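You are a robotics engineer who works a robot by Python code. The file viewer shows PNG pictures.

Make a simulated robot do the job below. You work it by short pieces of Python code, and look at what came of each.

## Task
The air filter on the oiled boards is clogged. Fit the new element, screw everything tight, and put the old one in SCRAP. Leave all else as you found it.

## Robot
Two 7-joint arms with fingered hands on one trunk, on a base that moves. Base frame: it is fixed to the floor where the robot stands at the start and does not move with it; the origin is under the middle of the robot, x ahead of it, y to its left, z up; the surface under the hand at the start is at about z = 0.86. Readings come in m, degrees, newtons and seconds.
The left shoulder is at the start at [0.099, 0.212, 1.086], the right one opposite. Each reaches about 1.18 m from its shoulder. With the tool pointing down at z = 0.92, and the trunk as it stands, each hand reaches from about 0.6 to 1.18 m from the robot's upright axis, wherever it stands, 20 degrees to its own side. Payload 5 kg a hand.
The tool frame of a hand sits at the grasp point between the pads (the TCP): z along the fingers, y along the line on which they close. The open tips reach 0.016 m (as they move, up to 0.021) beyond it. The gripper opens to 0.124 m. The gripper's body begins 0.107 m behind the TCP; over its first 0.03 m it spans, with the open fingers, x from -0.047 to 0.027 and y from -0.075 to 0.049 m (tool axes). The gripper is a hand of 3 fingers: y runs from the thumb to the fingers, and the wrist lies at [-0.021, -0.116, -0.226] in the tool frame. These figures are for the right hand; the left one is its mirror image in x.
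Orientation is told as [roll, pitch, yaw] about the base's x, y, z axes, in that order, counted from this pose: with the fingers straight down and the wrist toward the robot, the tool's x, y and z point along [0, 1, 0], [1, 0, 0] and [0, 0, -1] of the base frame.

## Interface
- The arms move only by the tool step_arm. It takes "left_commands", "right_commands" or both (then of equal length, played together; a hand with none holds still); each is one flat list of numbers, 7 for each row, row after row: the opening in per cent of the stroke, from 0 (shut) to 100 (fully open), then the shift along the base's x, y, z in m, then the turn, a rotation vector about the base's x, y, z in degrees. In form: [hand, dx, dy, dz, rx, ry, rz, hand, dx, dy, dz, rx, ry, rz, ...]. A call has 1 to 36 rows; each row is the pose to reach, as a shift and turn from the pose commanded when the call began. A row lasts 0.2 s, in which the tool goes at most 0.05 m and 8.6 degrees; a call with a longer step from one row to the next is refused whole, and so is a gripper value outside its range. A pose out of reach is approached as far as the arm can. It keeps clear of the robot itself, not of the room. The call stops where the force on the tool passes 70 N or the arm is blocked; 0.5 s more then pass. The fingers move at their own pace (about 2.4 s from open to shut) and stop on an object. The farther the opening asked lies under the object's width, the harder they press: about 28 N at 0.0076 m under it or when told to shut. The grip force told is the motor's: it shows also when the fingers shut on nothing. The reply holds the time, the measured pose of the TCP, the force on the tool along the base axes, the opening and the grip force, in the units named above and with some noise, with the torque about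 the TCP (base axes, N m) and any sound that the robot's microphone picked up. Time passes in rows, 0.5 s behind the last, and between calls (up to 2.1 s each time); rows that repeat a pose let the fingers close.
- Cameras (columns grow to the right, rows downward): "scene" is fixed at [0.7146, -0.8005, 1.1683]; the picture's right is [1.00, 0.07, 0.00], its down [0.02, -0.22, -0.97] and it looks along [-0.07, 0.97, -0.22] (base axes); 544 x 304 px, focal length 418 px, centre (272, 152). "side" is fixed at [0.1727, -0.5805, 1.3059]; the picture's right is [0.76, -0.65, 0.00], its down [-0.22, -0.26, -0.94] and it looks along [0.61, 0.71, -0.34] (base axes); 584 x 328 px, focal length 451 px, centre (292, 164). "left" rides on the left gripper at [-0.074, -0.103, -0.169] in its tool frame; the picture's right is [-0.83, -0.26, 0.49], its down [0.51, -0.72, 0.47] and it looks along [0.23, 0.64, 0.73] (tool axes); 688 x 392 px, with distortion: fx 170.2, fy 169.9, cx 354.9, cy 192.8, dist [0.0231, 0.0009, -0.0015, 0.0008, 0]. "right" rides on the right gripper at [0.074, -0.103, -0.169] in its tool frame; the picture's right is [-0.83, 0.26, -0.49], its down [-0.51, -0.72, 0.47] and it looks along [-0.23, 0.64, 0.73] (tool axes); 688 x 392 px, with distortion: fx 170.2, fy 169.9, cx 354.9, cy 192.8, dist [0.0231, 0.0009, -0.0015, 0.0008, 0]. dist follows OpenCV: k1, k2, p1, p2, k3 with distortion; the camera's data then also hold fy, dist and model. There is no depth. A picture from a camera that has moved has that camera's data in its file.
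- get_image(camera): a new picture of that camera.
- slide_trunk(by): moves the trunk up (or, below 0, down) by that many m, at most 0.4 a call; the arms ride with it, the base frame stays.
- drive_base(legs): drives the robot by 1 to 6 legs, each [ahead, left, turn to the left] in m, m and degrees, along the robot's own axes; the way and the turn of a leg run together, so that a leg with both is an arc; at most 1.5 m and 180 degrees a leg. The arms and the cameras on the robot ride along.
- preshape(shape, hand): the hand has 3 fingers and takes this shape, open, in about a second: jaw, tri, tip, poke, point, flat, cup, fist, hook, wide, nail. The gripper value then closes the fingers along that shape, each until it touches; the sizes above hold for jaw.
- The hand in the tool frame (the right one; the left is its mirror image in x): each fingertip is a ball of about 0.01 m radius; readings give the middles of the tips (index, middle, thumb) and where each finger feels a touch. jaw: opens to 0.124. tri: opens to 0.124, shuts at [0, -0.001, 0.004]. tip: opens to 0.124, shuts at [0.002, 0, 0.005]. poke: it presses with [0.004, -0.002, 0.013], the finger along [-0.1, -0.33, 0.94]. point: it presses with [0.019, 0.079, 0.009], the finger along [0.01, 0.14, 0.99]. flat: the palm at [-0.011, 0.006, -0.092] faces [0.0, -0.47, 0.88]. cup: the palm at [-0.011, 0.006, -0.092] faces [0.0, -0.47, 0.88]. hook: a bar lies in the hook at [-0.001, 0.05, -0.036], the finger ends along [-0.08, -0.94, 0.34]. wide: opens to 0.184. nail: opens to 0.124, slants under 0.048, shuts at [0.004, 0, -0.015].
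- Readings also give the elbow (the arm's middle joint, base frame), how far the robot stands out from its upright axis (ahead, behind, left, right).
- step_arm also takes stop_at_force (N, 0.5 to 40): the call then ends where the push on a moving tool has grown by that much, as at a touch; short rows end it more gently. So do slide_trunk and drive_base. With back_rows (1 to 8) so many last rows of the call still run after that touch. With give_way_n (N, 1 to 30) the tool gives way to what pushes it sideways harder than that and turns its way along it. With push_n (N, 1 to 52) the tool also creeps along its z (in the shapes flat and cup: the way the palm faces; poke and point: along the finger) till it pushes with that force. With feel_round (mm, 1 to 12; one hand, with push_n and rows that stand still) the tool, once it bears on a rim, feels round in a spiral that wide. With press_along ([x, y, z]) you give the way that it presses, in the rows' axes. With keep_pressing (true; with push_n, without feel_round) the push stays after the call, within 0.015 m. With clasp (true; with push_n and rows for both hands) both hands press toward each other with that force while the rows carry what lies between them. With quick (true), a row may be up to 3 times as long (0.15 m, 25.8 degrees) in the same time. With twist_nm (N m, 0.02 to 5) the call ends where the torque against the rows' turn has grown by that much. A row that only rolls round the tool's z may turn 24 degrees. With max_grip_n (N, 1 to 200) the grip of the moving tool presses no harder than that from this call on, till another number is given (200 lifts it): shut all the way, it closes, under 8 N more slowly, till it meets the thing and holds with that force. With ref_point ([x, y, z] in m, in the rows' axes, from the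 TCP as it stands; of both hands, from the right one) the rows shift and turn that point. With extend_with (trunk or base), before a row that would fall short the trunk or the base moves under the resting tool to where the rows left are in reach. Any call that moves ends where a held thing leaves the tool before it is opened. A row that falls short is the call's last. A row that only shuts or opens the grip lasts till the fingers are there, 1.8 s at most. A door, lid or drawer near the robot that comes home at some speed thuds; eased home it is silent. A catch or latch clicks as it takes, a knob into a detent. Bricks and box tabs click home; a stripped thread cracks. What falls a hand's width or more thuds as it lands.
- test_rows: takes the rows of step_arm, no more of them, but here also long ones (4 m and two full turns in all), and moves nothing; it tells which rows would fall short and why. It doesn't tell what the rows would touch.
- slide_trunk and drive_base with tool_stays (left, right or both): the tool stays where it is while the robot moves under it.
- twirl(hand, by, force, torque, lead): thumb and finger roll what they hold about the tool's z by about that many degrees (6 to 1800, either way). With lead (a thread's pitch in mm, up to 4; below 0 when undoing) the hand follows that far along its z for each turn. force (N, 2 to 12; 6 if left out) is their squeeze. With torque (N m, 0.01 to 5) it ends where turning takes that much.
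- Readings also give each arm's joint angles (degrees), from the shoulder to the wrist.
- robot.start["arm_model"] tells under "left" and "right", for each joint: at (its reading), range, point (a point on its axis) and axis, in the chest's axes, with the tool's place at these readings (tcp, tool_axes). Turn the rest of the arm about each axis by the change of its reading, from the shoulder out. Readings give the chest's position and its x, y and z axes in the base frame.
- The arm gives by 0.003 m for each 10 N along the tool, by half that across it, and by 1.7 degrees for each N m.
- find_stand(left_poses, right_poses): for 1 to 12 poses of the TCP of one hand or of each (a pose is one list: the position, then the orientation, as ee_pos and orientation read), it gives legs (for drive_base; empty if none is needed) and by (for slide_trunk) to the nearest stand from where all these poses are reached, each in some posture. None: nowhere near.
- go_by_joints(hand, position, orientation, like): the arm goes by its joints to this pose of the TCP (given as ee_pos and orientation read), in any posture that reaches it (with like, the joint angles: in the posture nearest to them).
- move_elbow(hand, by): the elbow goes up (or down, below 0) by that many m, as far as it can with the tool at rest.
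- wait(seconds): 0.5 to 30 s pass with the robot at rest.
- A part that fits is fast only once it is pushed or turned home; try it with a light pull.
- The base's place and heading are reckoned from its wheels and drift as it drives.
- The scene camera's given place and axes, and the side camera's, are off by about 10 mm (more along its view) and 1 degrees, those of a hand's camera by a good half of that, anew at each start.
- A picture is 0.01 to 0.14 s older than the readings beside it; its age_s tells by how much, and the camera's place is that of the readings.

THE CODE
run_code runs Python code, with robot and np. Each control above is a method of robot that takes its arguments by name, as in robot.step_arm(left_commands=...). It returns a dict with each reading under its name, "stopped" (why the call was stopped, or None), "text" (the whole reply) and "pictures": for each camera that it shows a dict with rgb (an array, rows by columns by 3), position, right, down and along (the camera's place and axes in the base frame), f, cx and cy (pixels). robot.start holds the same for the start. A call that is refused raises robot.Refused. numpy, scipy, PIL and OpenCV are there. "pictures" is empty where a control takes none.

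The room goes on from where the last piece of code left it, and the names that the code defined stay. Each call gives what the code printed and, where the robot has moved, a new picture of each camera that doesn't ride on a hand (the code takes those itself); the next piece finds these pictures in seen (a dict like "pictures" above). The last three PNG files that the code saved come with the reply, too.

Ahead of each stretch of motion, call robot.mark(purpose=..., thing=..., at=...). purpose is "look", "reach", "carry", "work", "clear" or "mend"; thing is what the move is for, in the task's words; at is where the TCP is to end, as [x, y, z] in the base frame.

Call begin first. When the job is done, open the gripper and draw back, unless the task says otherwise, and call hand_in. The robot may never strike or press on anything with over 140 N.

Request:
begin()

```text
The code runs in /workdir/runs/start0.
clock: 0.0
left_ee_pos: [0.7124, 0.2998, 1.1597]
left_orientation: [-0.2, 0.0, 0.0]
left_ft_force: [-0.6, -0.4, 0.1]
left_torque: [-0.03, 0.03, 0.0]
left_gripper_width: 0.1237
left_grasp_force: 0.0
left_shape: jaw
left_fingertips: [[-0.0092, 0.0712, 0.0043], [0.0163, 0.0707, 0.0057], [-0.0004, -0.0718, 0.0017]]
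left_joint angles: [113.7, 47.7, -30.8, 109.5, 64.3, -115.2, 39.1]
left_elbow: [0.4329, 0.5504, 1.0456]
right_ee_pos: [0.6727, -0.34, 1.1405]
right_orientation: [0.0, 0.0, 0.0]
right_ft_force: [0.2, 0.0, -0.3]
right_torque: [0.03, -0.02, 0.02]
right_gripper_width: 0.1237
right_grasp_force: 0.1
right_shape: jaw
right_fingertips: [[0.0091, 0.0714, 0.0038], [-0.0159, 0.072, 0.0052], [0.0001, -0.0721, 0.0026]]
right_joint angles: [112.4, 58.5, -32.9, 114.8, -108.2, 109.1, -139.4]
right_elbow: [0.3634, -0.6082, 1.0502]
trunk travel left (down, up): [-0.275, 0.288]
robot x, y, heading: [0.0004, -0.0006, 0.2]
stands out: [0.808, 0.297, 0.651, 0.706]
chest position: [0.0827, 0.0008, 1.0977]
chest axes: [[0.8074, 0.0, -0.59], [0.0, 1.0, 0.0], [0.59, 0.0, 0.8074]]
at 0 s; pictures: scene, side
```

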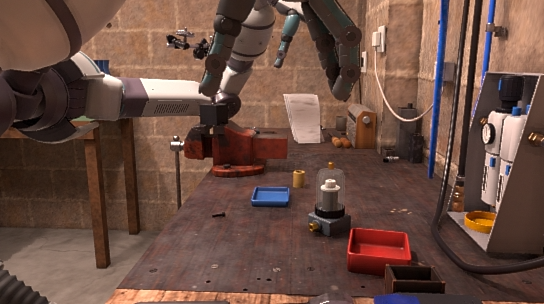

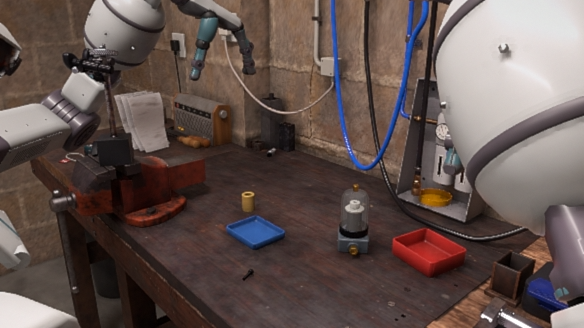

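```python
from PIL import Image
import cv2, json
print(robot.start.keys())
def save(p,name,scale=2,crop=None):
    a=p['rgb']
    if crop: a=a[crop[1]:crop[3],crop[0]:crop[2]]
    Image.fromarray(a).resize((int(a.shape[1]*scale),int(a.shape[0]*scale)),Image.BICUBIC).save(name)
P={}
for c in ['scene','side','left','right']:
    r=robot.get_image(camera=c)
    P[c]=r['pictures'][c]
    print(c,{k:v for k,v in P[c].items() if k!='rgb'})
save(P['left'],'l.png',2);save(P['right'],'r.png',2)
save(P['scene'],'s.png',5,(200,140,480,304))
print(robot.start['arm_model'])
```

```text
dict_keys(['stopped', 'text', 'clock', 'left_ee_pos', 'left_orientation', 'left_ft_force', 'left_torque', 'left_gripper_width', 'left_grasp_force', 'left_shape', 'left_fingertips', 'left_joint angles', 'left_elbow', 'right_ee_pos', 'right_orientation', 'right_ft_force', 'right_torque', 'right_gripper_width', 'right_grasp_force', 'right_shape', 'right_fingertips', 'right_joint angles', 'right_elbow', 'trunk travel left (down, up)', 'robot x, y, heading', 'stands out', 'chest position', 'chest axes', 'pictures', 'arm_model'])
scene {'position': array([ 0.7146, -0.8005,  1.1683]), 'right': array([0.9974, 0.0716, 0.    ]), 'down': array([ 0.016 , -0.2224, -0.9748]), 'along': array([-0.0698,  0.9723, -0.2229]), 'f': 417.6, 'cx': 272.0, 'cy': 152.0, 'age_s': 0.072}
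side {'position': array([ 0.1727, -0.5805,  1.3059]), 'right': array([ 0.7569, -0.6535,  0.    ]), 'down': array([-0.2215, -0.2565, -0.9408]), 'along': array([ 0.6148,  0.7121, -0.3389]), 'f': 450.6, 'cx': 292.0, 'cy': 164.0, 'age_s': 0.081}
left {'position': array([0.6103, 0.2265, 1.3282]), 'right': array([-0.2613, -0.8296, -0.4935]), 'down': array([-0.7207,  0.5077, -0.472 ]), 'along': array([ 0.6422,  0.2324, -0.7305]), 'f': 170.2, 'cx': 354.9, 'cy': 192.8, 'fy': 169.9, 'dist': array([ 0.0231,  0.0009, -0.0015,  0.0008,  0.    ]), 'model': 'radial', 'age_s': 0.04}
right {'position': array([ 0.5703, -0.2666,  1.3083]), 'right': array([ 0.2619, -0.8301,  0.4923]), 'down': array([-0.7234, -0.5065, -0.4692]), 'along': array([ 0.6388, -0.2333, -0.7331]), 'f': 170.2, 'cx': 354.9, 'cy': 192.8, 'fy': 169.9, 'dist': array([ 0.0231,  0.0009, -0.0015,  0.0008,  0.    ]), 'model': 'radial', 'age_s': 0.031}
{'left': {'at': [113.72, 47.7, -30.83, 109.48, 64.33, -115.17, 39.13], 'range': [[-66.0, 170.0], [-23.0, 147.0], [-147.0, 147.0], [2.0, 144.0], [-164.0, 164.0], [-115.0, 115.0], [-172.0, 172.0]], 'point': [[0.02, 0.1279, 0.0], [0.02, 0.2117, 0.0], [0.1084, 0.3179, 0.0389], [0.3148, 0.5532, 0.1632], [0.3068, 0.4933, 0.2959], [0.2456, 0.3216, 0.5345], [0.2983, 0.3216, 0.5186]], 'axis': [[0.0, -1.0, 0.0], [-0.4023, 0.0, 0.9155], [-0.6161, -0.7397, -0.2707], [0.7877, -0.5778, -0.2137], [0.2039, 0.5718, -0.7946], [-0.1827, -0.7752, -0.6047], [-0.9572, -0.0002, 0.2894]], 'slides': [False, False, False, False, False, False, False], 'tcp': [0.4722, 0.3003, 0.4208], 'tool_axes': [[0.0001, 1.0, 0.0008], [0.8072, -0.0005, 0.5903], [0.5903, 0.0006, -0.8072]]}, 'right': {'at': [112.45, 58.55, -32.87, 114.79, -108.18, 109.07, -139.44], 'range': [[-66.0, 170.0], [-23.0, 147.0], [-147.0, 147.0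], [2.0, 144.0], [-164.0, 164.0], [-115.0, 115.0], [-172.0, 172.0]], 'point': [[0.02, -0.128, 0.0], [0.02, -0.2117, 0.0], [0.0892, -0.3342, 0.0286], [0.2546, -0.6097, 0.1295], [0.2571, -0.5463, 0.2608], [0.2256, -0.3617, 0.4956], [0.2782, -0.3618, 0.4797]], 'axis': [[0.0, -1.0, 0.0], [0.3819, 0.0, -0.9242], [0.4823, -0.8531, 0.1993], [-0.8694, -0.4383, 0.228], [-0.1049, 0.6148, 0.7817], [-0.1875, 0.7597, -0.6226], [0.9573, -0.0007, -0.2891]], 'slides': [False, False, False, False, False, False, False], 'tcp': [0.4522, -0.3406, 0.382], 'tool_axes': [[0.0007, 1.0, -0.0001], [0.807, -0.0005, 0.5906], [0.5906, -0.0005, -0.807]]}}
at 0 s; pictures: l.png, r.png, s.png
```

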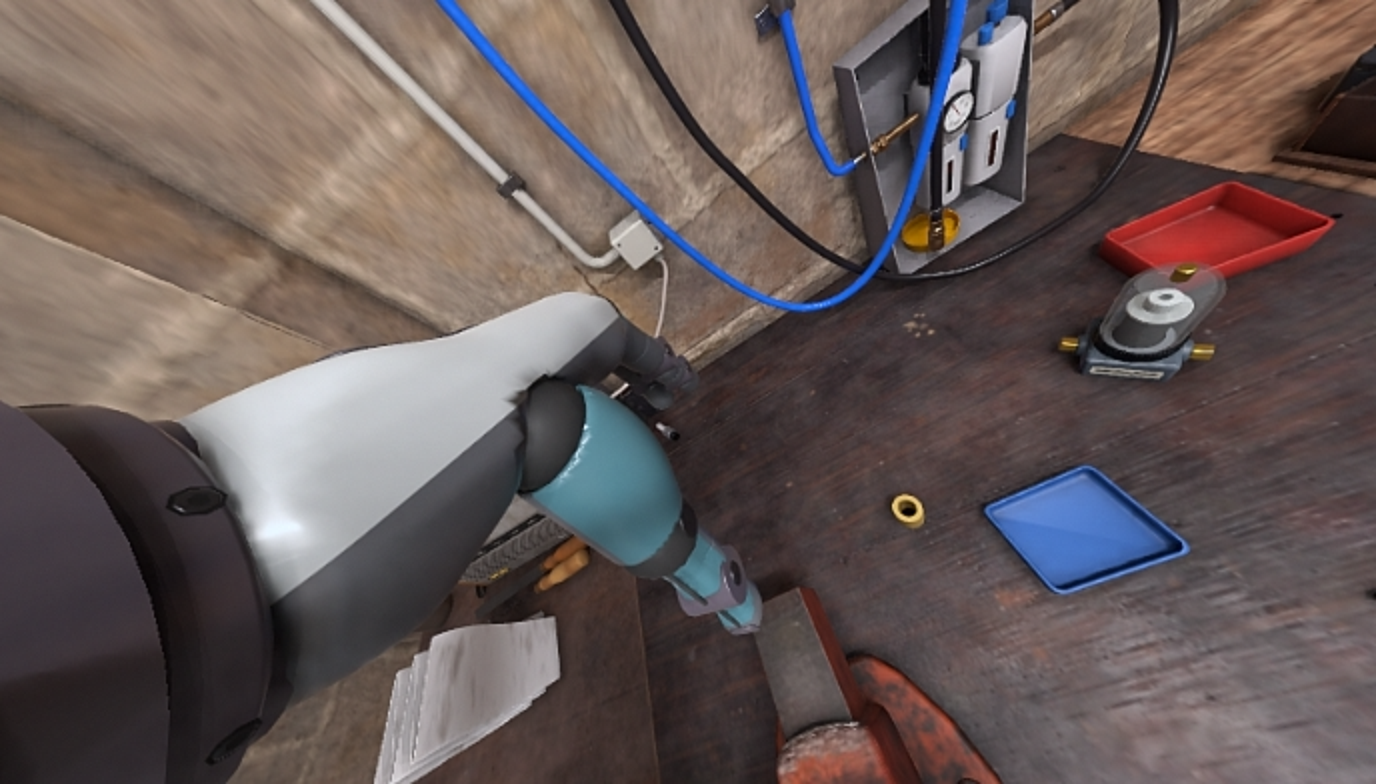

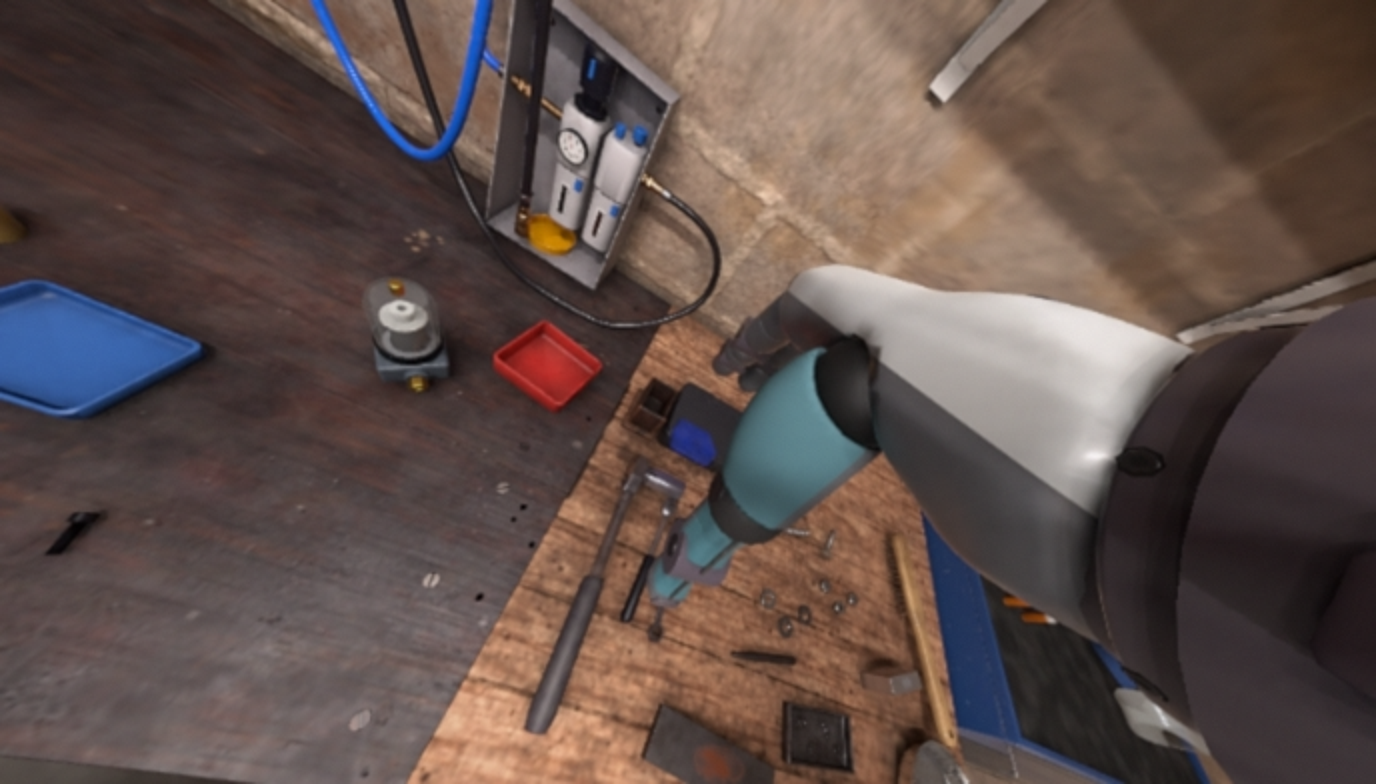

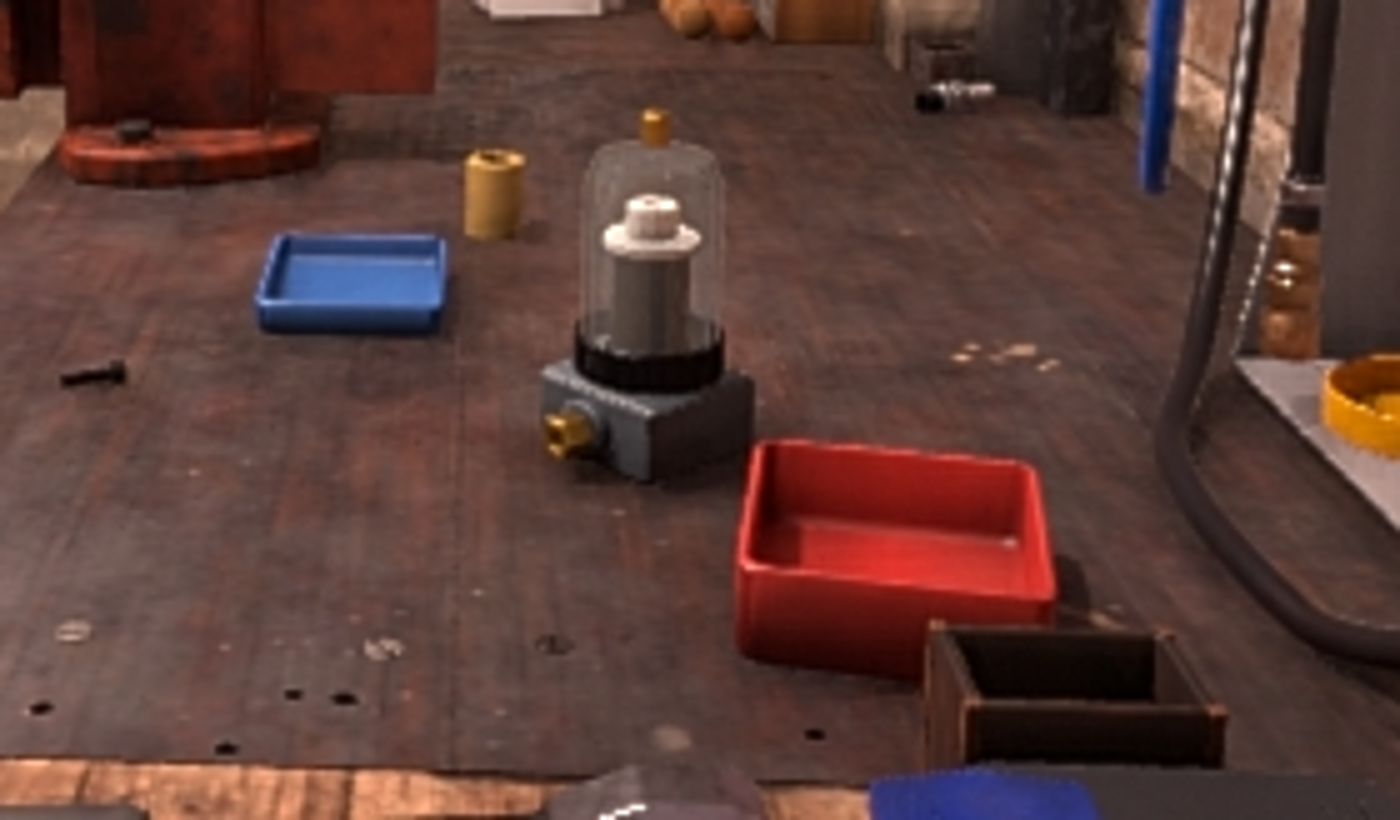

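```python
save(P['side'],'a.png',5,(210,170,490,300))
save(P['left'],'b.png',6,(430,70,688,310))
save(P['right'],'c.png',7,(160,120,320,220))
```

```text
at 0 s; pictures: a.png, b.png, c.png
```

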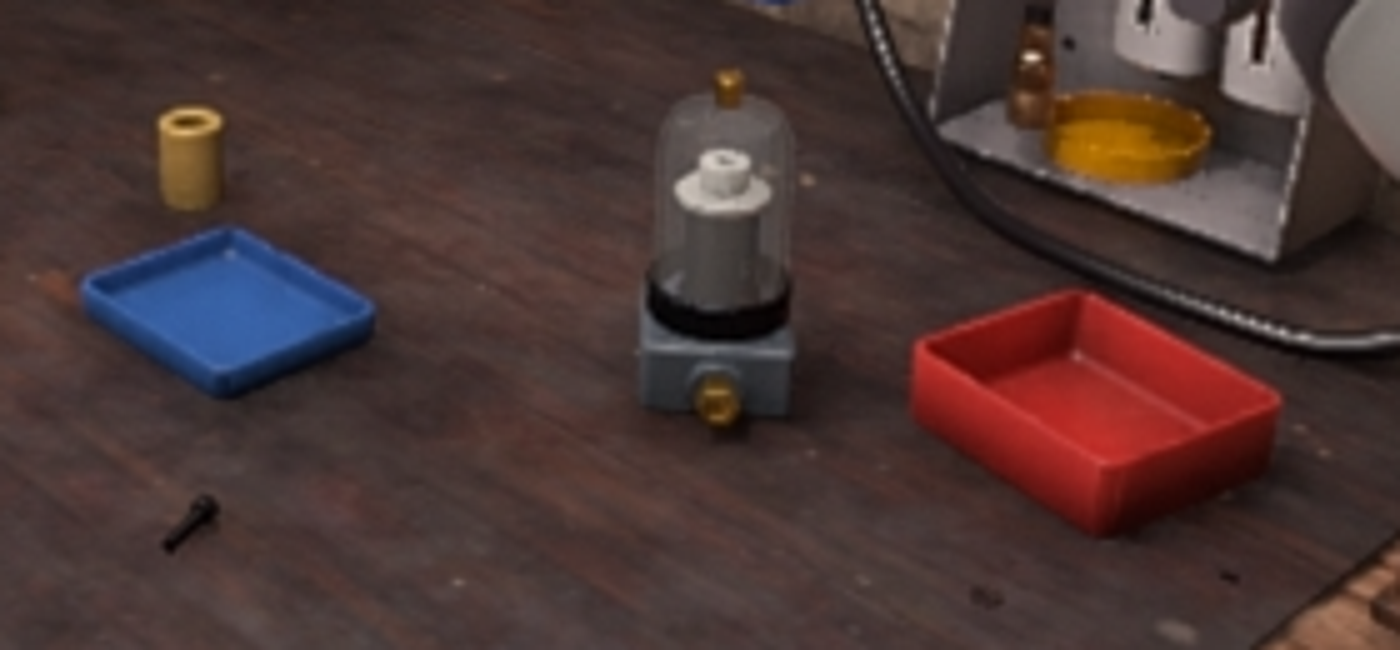

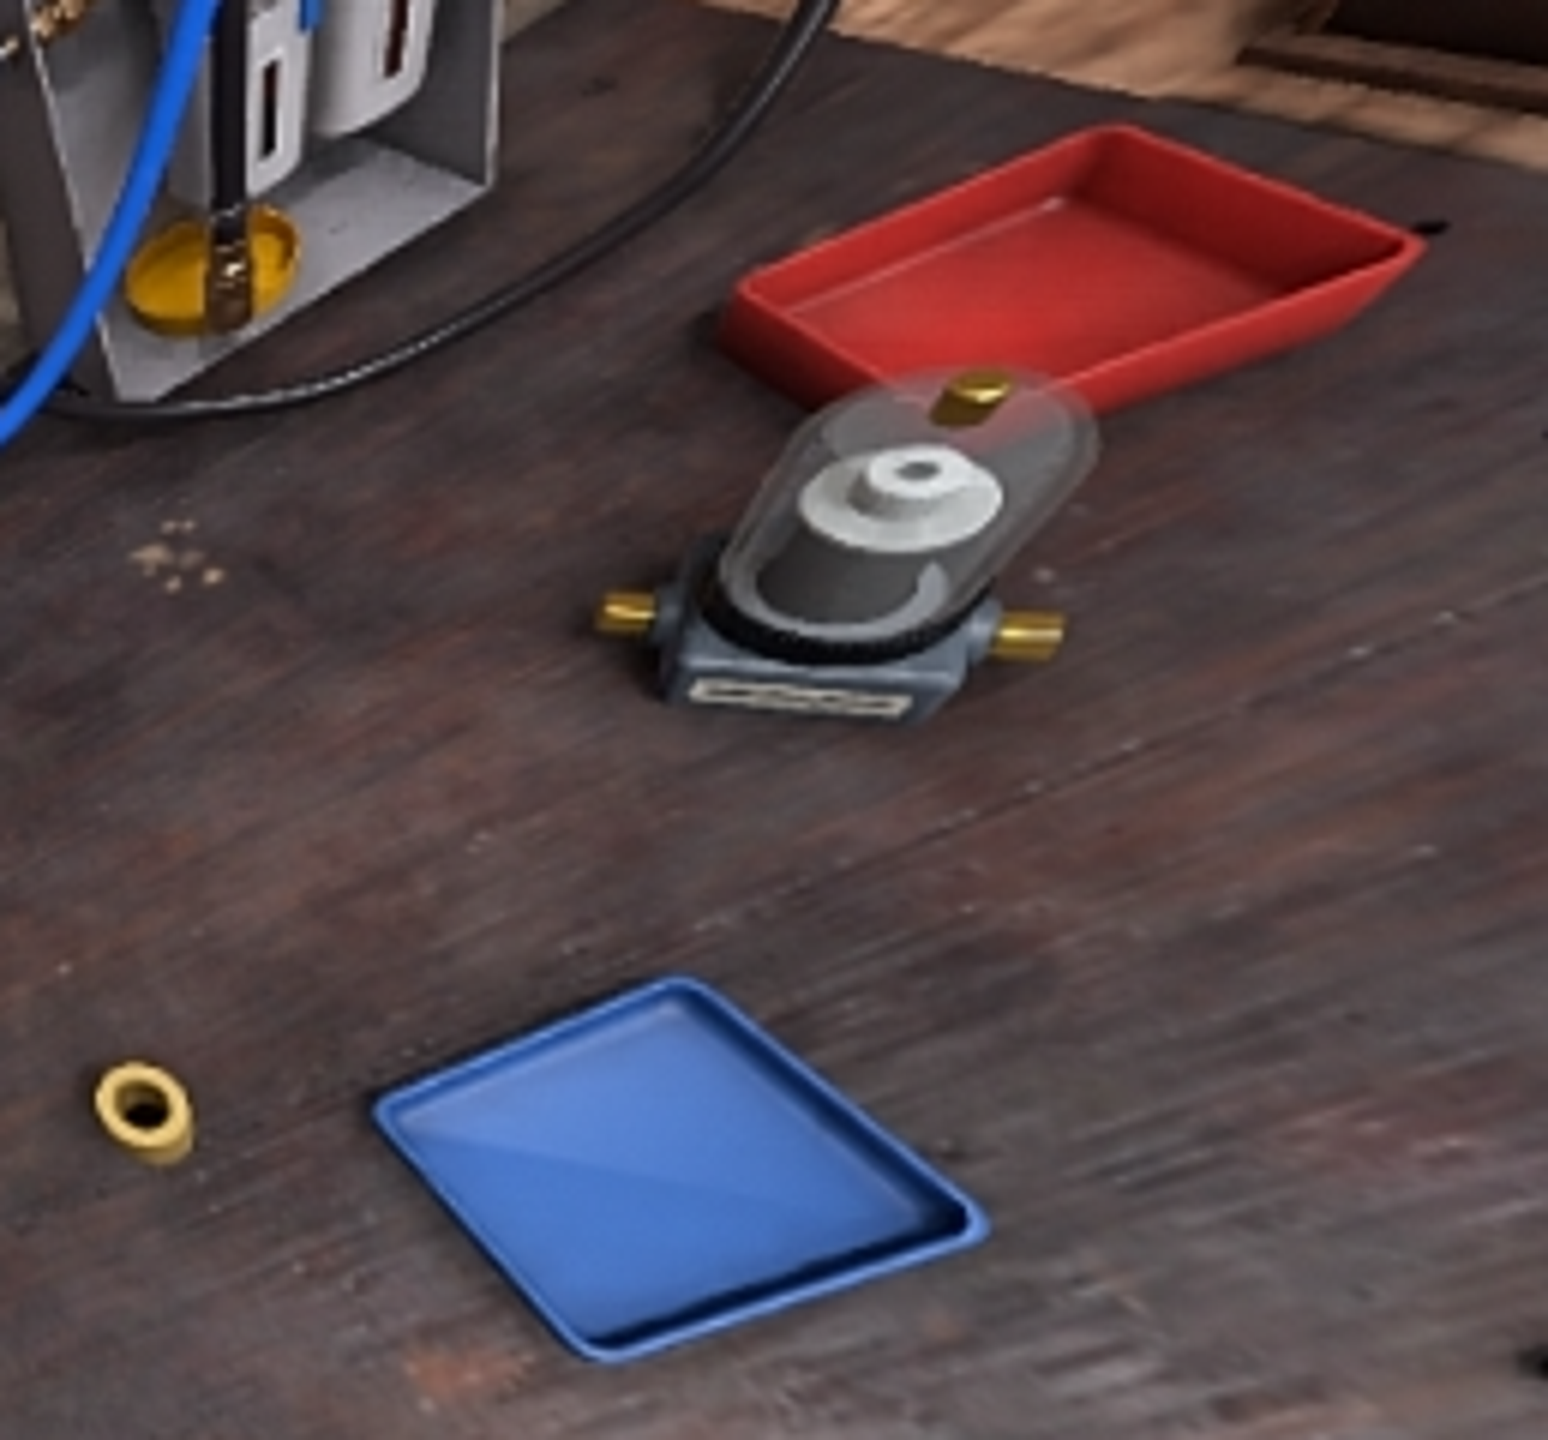

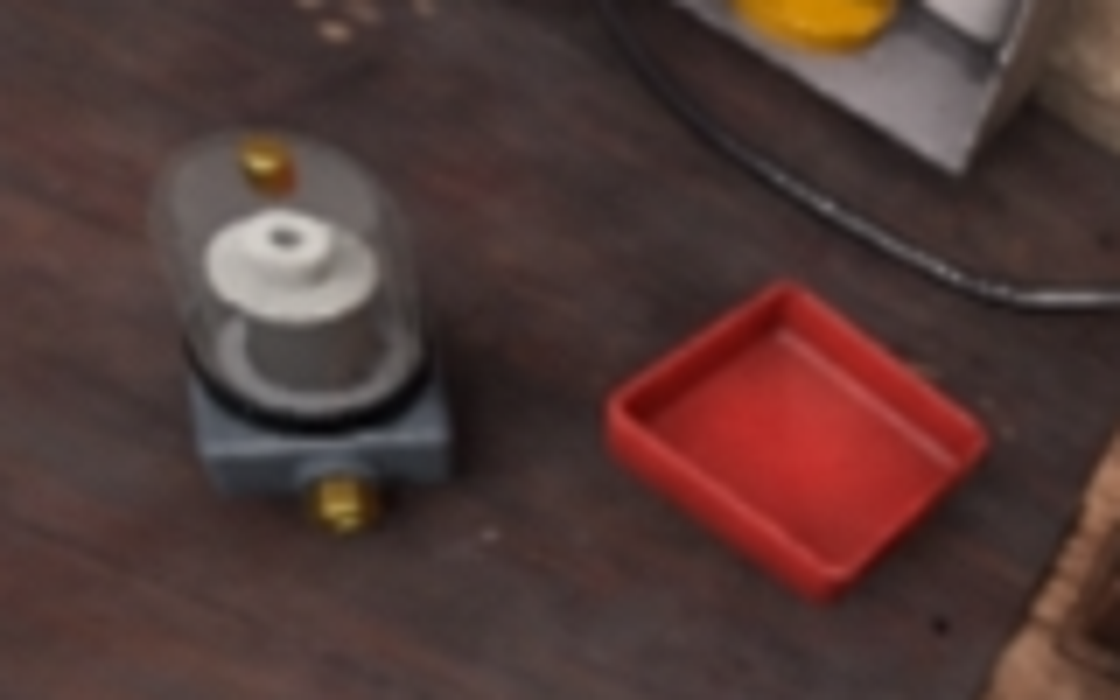

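```python
from scipy.spatial.transform import Rotation as Rot
from scipy.optimize import least_squares
def camR(p): return np.array([p['right'],p['down'],p['along']],float)
def proj(p,X,d=None):
    X=np.atleast_2d(np.array(X,float)); R=camR(p); C=np.array(p['position'],float)
    if d is not None:
        C=C+R.T@d[:3]; R=Rot.from_rotvec(d[3:6]).as_matrix()@R
    Y=(X-C)@R.T
    x=Y[:,0]/Y[:,2]; y=Y[:,1]/Y[:,2]
    if 'dist' in p:
        k1,k2,p1,p2,k3=p['dist']; r2=x*x+y*y; f=1+k1*r2+k2*r2**2+k3*r2**3
        x,y=x*f+2*p1*x*y+p2*(r2+2*x*x), y*f+p1*(r2+2*y*y)+2*p2*x*y
    return np.c_[p['f']*x+p['cx'],p.get('fy',p['f'])*y+p['cy']]
def ray(p,uv,d=None):
    R=camR(p); C=np.array(p['position'],float)
    if d is not None:
        C=C+R.T@d[:3]; R=Rot.from_rotvec(d[3:6]).as_matrix()@R
    if 'dist' in p:
        K=np.array([[p['f'],0,p['cx']],[0,p['fy'],p['cy']],[0,0,1]])
        x,y=cv2.undistortPointsIter(np.array([[uv]],float),K,np.array(p['dist']),None,None,(3,100,1e-9))[0,0]
    else: x,y=(uv[0]-p['cx'])/p['f'],(uv[1]-p['cy'])/p['f']
    v=R.T@np.array([x,y,1]); return C,v/np.linalg.norm(v)
def onz(p,uv,z,d=None):
    C,v=ray(p,uv,d); return C+v*(z-C[2])/v[2]
def tri(rs):
    A=np.zeros((3,3));b=np.zeros(3)
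    for C,v in rs:
        M=np.eye(3)-np.outer(v,v);A+=M;b+=M@C
    X=np.linalg.solve(A,b); return X,[round(float(np.linalg.norm(np.cross(X-C,v))*1000),1) for C,v in rs]
sc=lambda x,y:(200+x/5,140+y/5); si=lambda x,y:(210+x/5,170+y/5); le=lambda x,y:(430+x/6,70+y/6); ri=lambda x,y:(160+x/7,120+y/7)
obs={
'drain':dict(scene=sc(656,114),side=si(730,76),left=le(984,386),right=ri(263,157)),
'nuttop':dict(scene=sc(653,202),side=si(726,160),left=le(918,470),right=ri(285,237)),
'newtop':dict(scene=sc(495,158),side=si(190,121),left=le(140,1105)),
'port':dict(scene=sc(558,437),side=si(717,407),left=le(1060,635),right=ri(343,510)),
'redNL':dict(scene=sc(758,444),side=si(920,347),right=ri(613,407)),
'redFL':dict(scene=sc(1032,465),side=si(1081,294),left=le(742,290),right=ri(787,287)),
'redFR':dict(scene=sc(1050,594),side=si(1276,399),left=le(1120,130),right=ri(984,437)),
'redNR':dict(scene=sc(742,563),side=si(1106,469),left=le(1418,243),right=ri(832,579)),
'blueNL':dict(scene=sc(278,237),side=si(86,287),left=le(596,1352)),
'blueFL':dict(scene=sc(442,239),side=si(231,231),left=le(380,1110)),
'blueFR':dict(scene=sc(440,308),side=si(372,306),left=le(678,981),right=(101,174.5)),
'blueNR':dict(scene=sc(259,303),side=si(224,376),left=le(984,1228),right=(41,205)),
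'screwhead':dict(scene=sc(117,372),side=si(205,506),right=(42,259)),
'stain':dict(scene=sc(1020,350),left=le(152,556),right=(210.5,118)),
}
for k,o in obs.items():
    X,e=tri([ray(P[c],uv) for c,uv in o.items()]); print(k,X.round(4),e)
def avg(c,n=8):
    ims=[robot.get_image(camera=c)['pictures'][c] for i in range(n)]
    p=dict(ims[-1]); p['rgb']=np.mean([i['rgb'] for i in ims],0).round().astype(np.uint8); return p
A={c:avg(c) for c in ['scene','side','left','right']}
save(A['scene'],'a.png',2.8);save(A['side'],'b.png',2.6);save(A['left'],'c.png',14,(520,110,630,200))
```

```text
drain [ 0.7642 -0.066   0.9828] [4.6, 7.8, 6.1, 7.5]
nuttop [ 0.7645 -0.0657  0.9493] [4.2, 7.8, 5.9, 7.6]
newtop [0.7067 0.2011 0.8906] [3.2, 7.1, 9.8]
port [ 0.7305 -0.0972  0.8712] [5.0, 7.2, 7.1, 8.1]
redNL [ 0.8018 -0.1335  0.885 ] [0.6, 7.6, 7.6]
redFL [ 0.8841 -0.1485  0.8845] [4.9, 7.9, 6.8, 7.8]
redFR [ 0.8669 -0.2425  0.886 ] [4.9, 6.4, 6.3, 6.7]
redNR [ 0.7827 -0.2271  0.8857] [3.7, 6.5, 2.7, 8.3]
blueNL [0.6062 0.134  0.8689] [2.8, 6.2, 8.5]
blueFL [0.6818 0.136  0.8684] [4.2, 6.2, 10.0]
blueFR [0.6823 0.0449 0.869 ] [6.3, 8.0, 7.3, 6.8]
blueNR [0.6075 0.0426 0.8696] [3.8, 7.1, 8.5, 4.8]
screwhead [ 0.558  -0.0152  0.8604] [3.5, 5.8, 8.2]
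stain [0.928  0.0556 0.851 ] [6.4, 4.6, 5.8]
at 0 s; pictures: a.png, b.png, c.png
```

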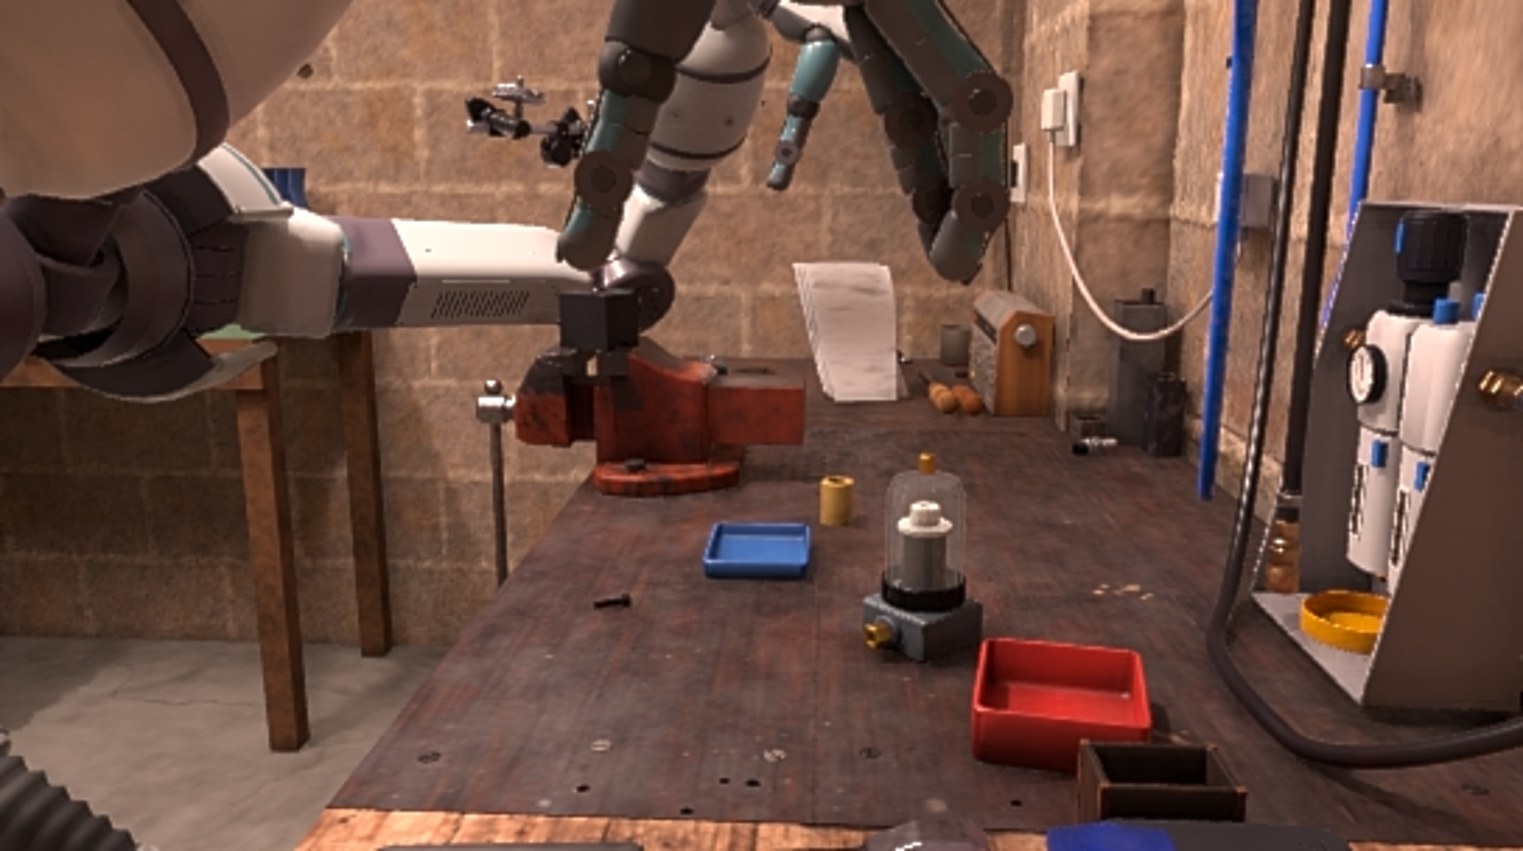

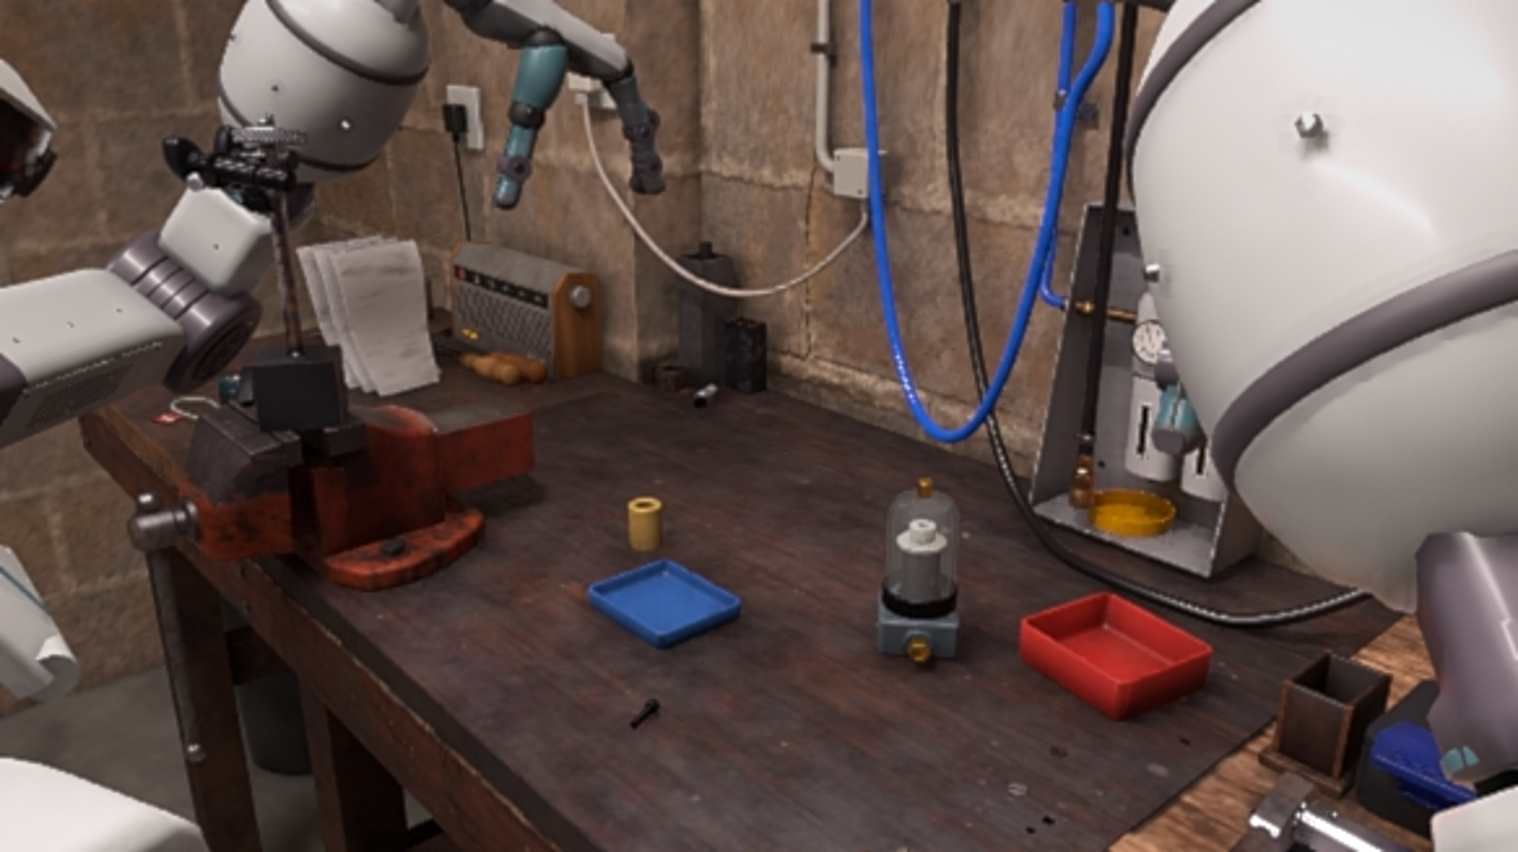

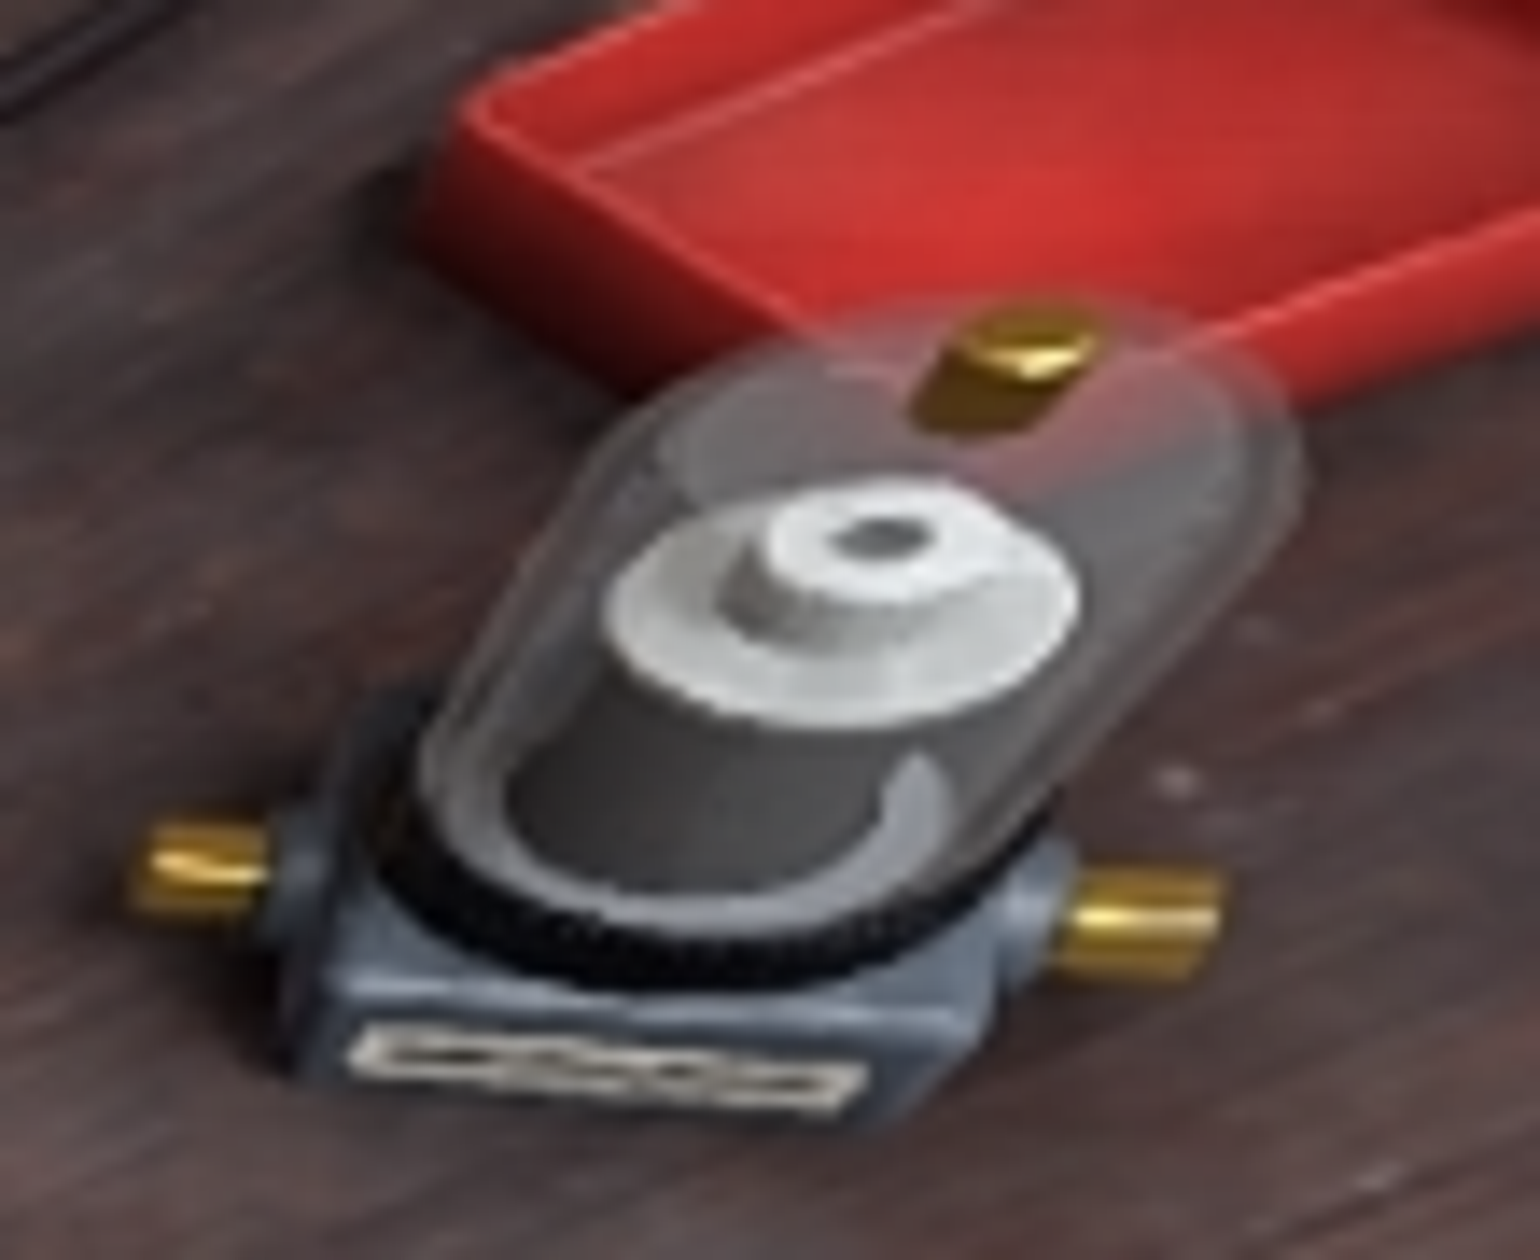

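```python
R0=np.array([[0,1,0],[1,0,0],[0,0,-1]],float).T
def Rtool(o): return Rot.from_euler('xyz',o,degrees=True).as_matrix()@R0
def tips(r,h):
    return np.array(r[h+'_ee_pos'])+np.array(r[h+'_fingertips'])@Rtool(r[h+'_orientation']).T
S=robot.start
def crop(p,box,s,pts=None,d=None,rad=None,gam=1.0,grid=False):
    x0,y0,x1,y1=[int(v) for v in box]
    im=Image.fromarray(p['rgb']).crop((x0,y0,x1,y1)).resize((int((x1-x0)*s),int((y1-y0)*s)),Image.BICUBIC)
    a=np.array(im)
    if gam!=1: a=(255*(a/255.)**gam).astype(np.uint8)
    a=np.ascontiguousarray(a)
    if pts is not None:
        for X in np.atleast_2d(pts):
            uv=proj(p,X,d)[0]; c=(int(round((uv[0]-x0)*s)),int(round((uv[1]-y0)*s)))
            if abs(c[0])>5000 or abs(c[1])>5000: continue
            cv2.circle(a,c,1,(0,255,0),-1)
            if rad:
                C=np.array(p['position']); v=X-C; v/=np.linalg.norm(v); e1=np.cross(v,[0,0.3,1]); e1/=np.linalg.norm(e1); e2=np.cross(v,e1)
                t=np.linspace(0,2*np.pi,30); q=proj(p,X+rad*(np.outer(np.cos(t),e1)+np.outer(np.sin(t),e2)),d)
                for u in q: cv2.circle(a,(int((u[0]-x0)*s),int((u[1]-y0)*s)),1,(0,255,0),-1)
    return a
def sv(a,n): Image.fromarray(a).save(n)
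T=np.r_[tips(S,'left'),tips(S,'right')]
print(T)
sv(crop(A['scene'],(185,30,375,115),8,T,rad=0.01,gam=0.7),'a.png')
sv(np.hstack([crop(A['side'],(175,40,275,100),9,T,rad=0.01,gam=.7),crop(A['side'],(425,130,485,190),9,T,rad=0.01,gam=.7)]),'b.png')
sv(np.hstack([crop(A['left'],(300,150,410,330),6,T[:3],rad=0.01,gam=.7),crop(A['right'],(300,150,410,330),6,T[3:],rad=0.01,gam=.7)]),'c.png')
```

```text
[[ 0.7836      0.29058505  1.15543214]
 [ 0.7831      0.31608     1.15394314]
 [ 0.6406      0.29939407  1.15800141]
 [ 0.7441     -0.3309      1.1367    ]
 [ 0.7447     -0.3559      1.1353    ]
 [ 0.6006     -0.3399      1.1379    ]]
at 0 s; pictures: a.png, b.png, c.png
```

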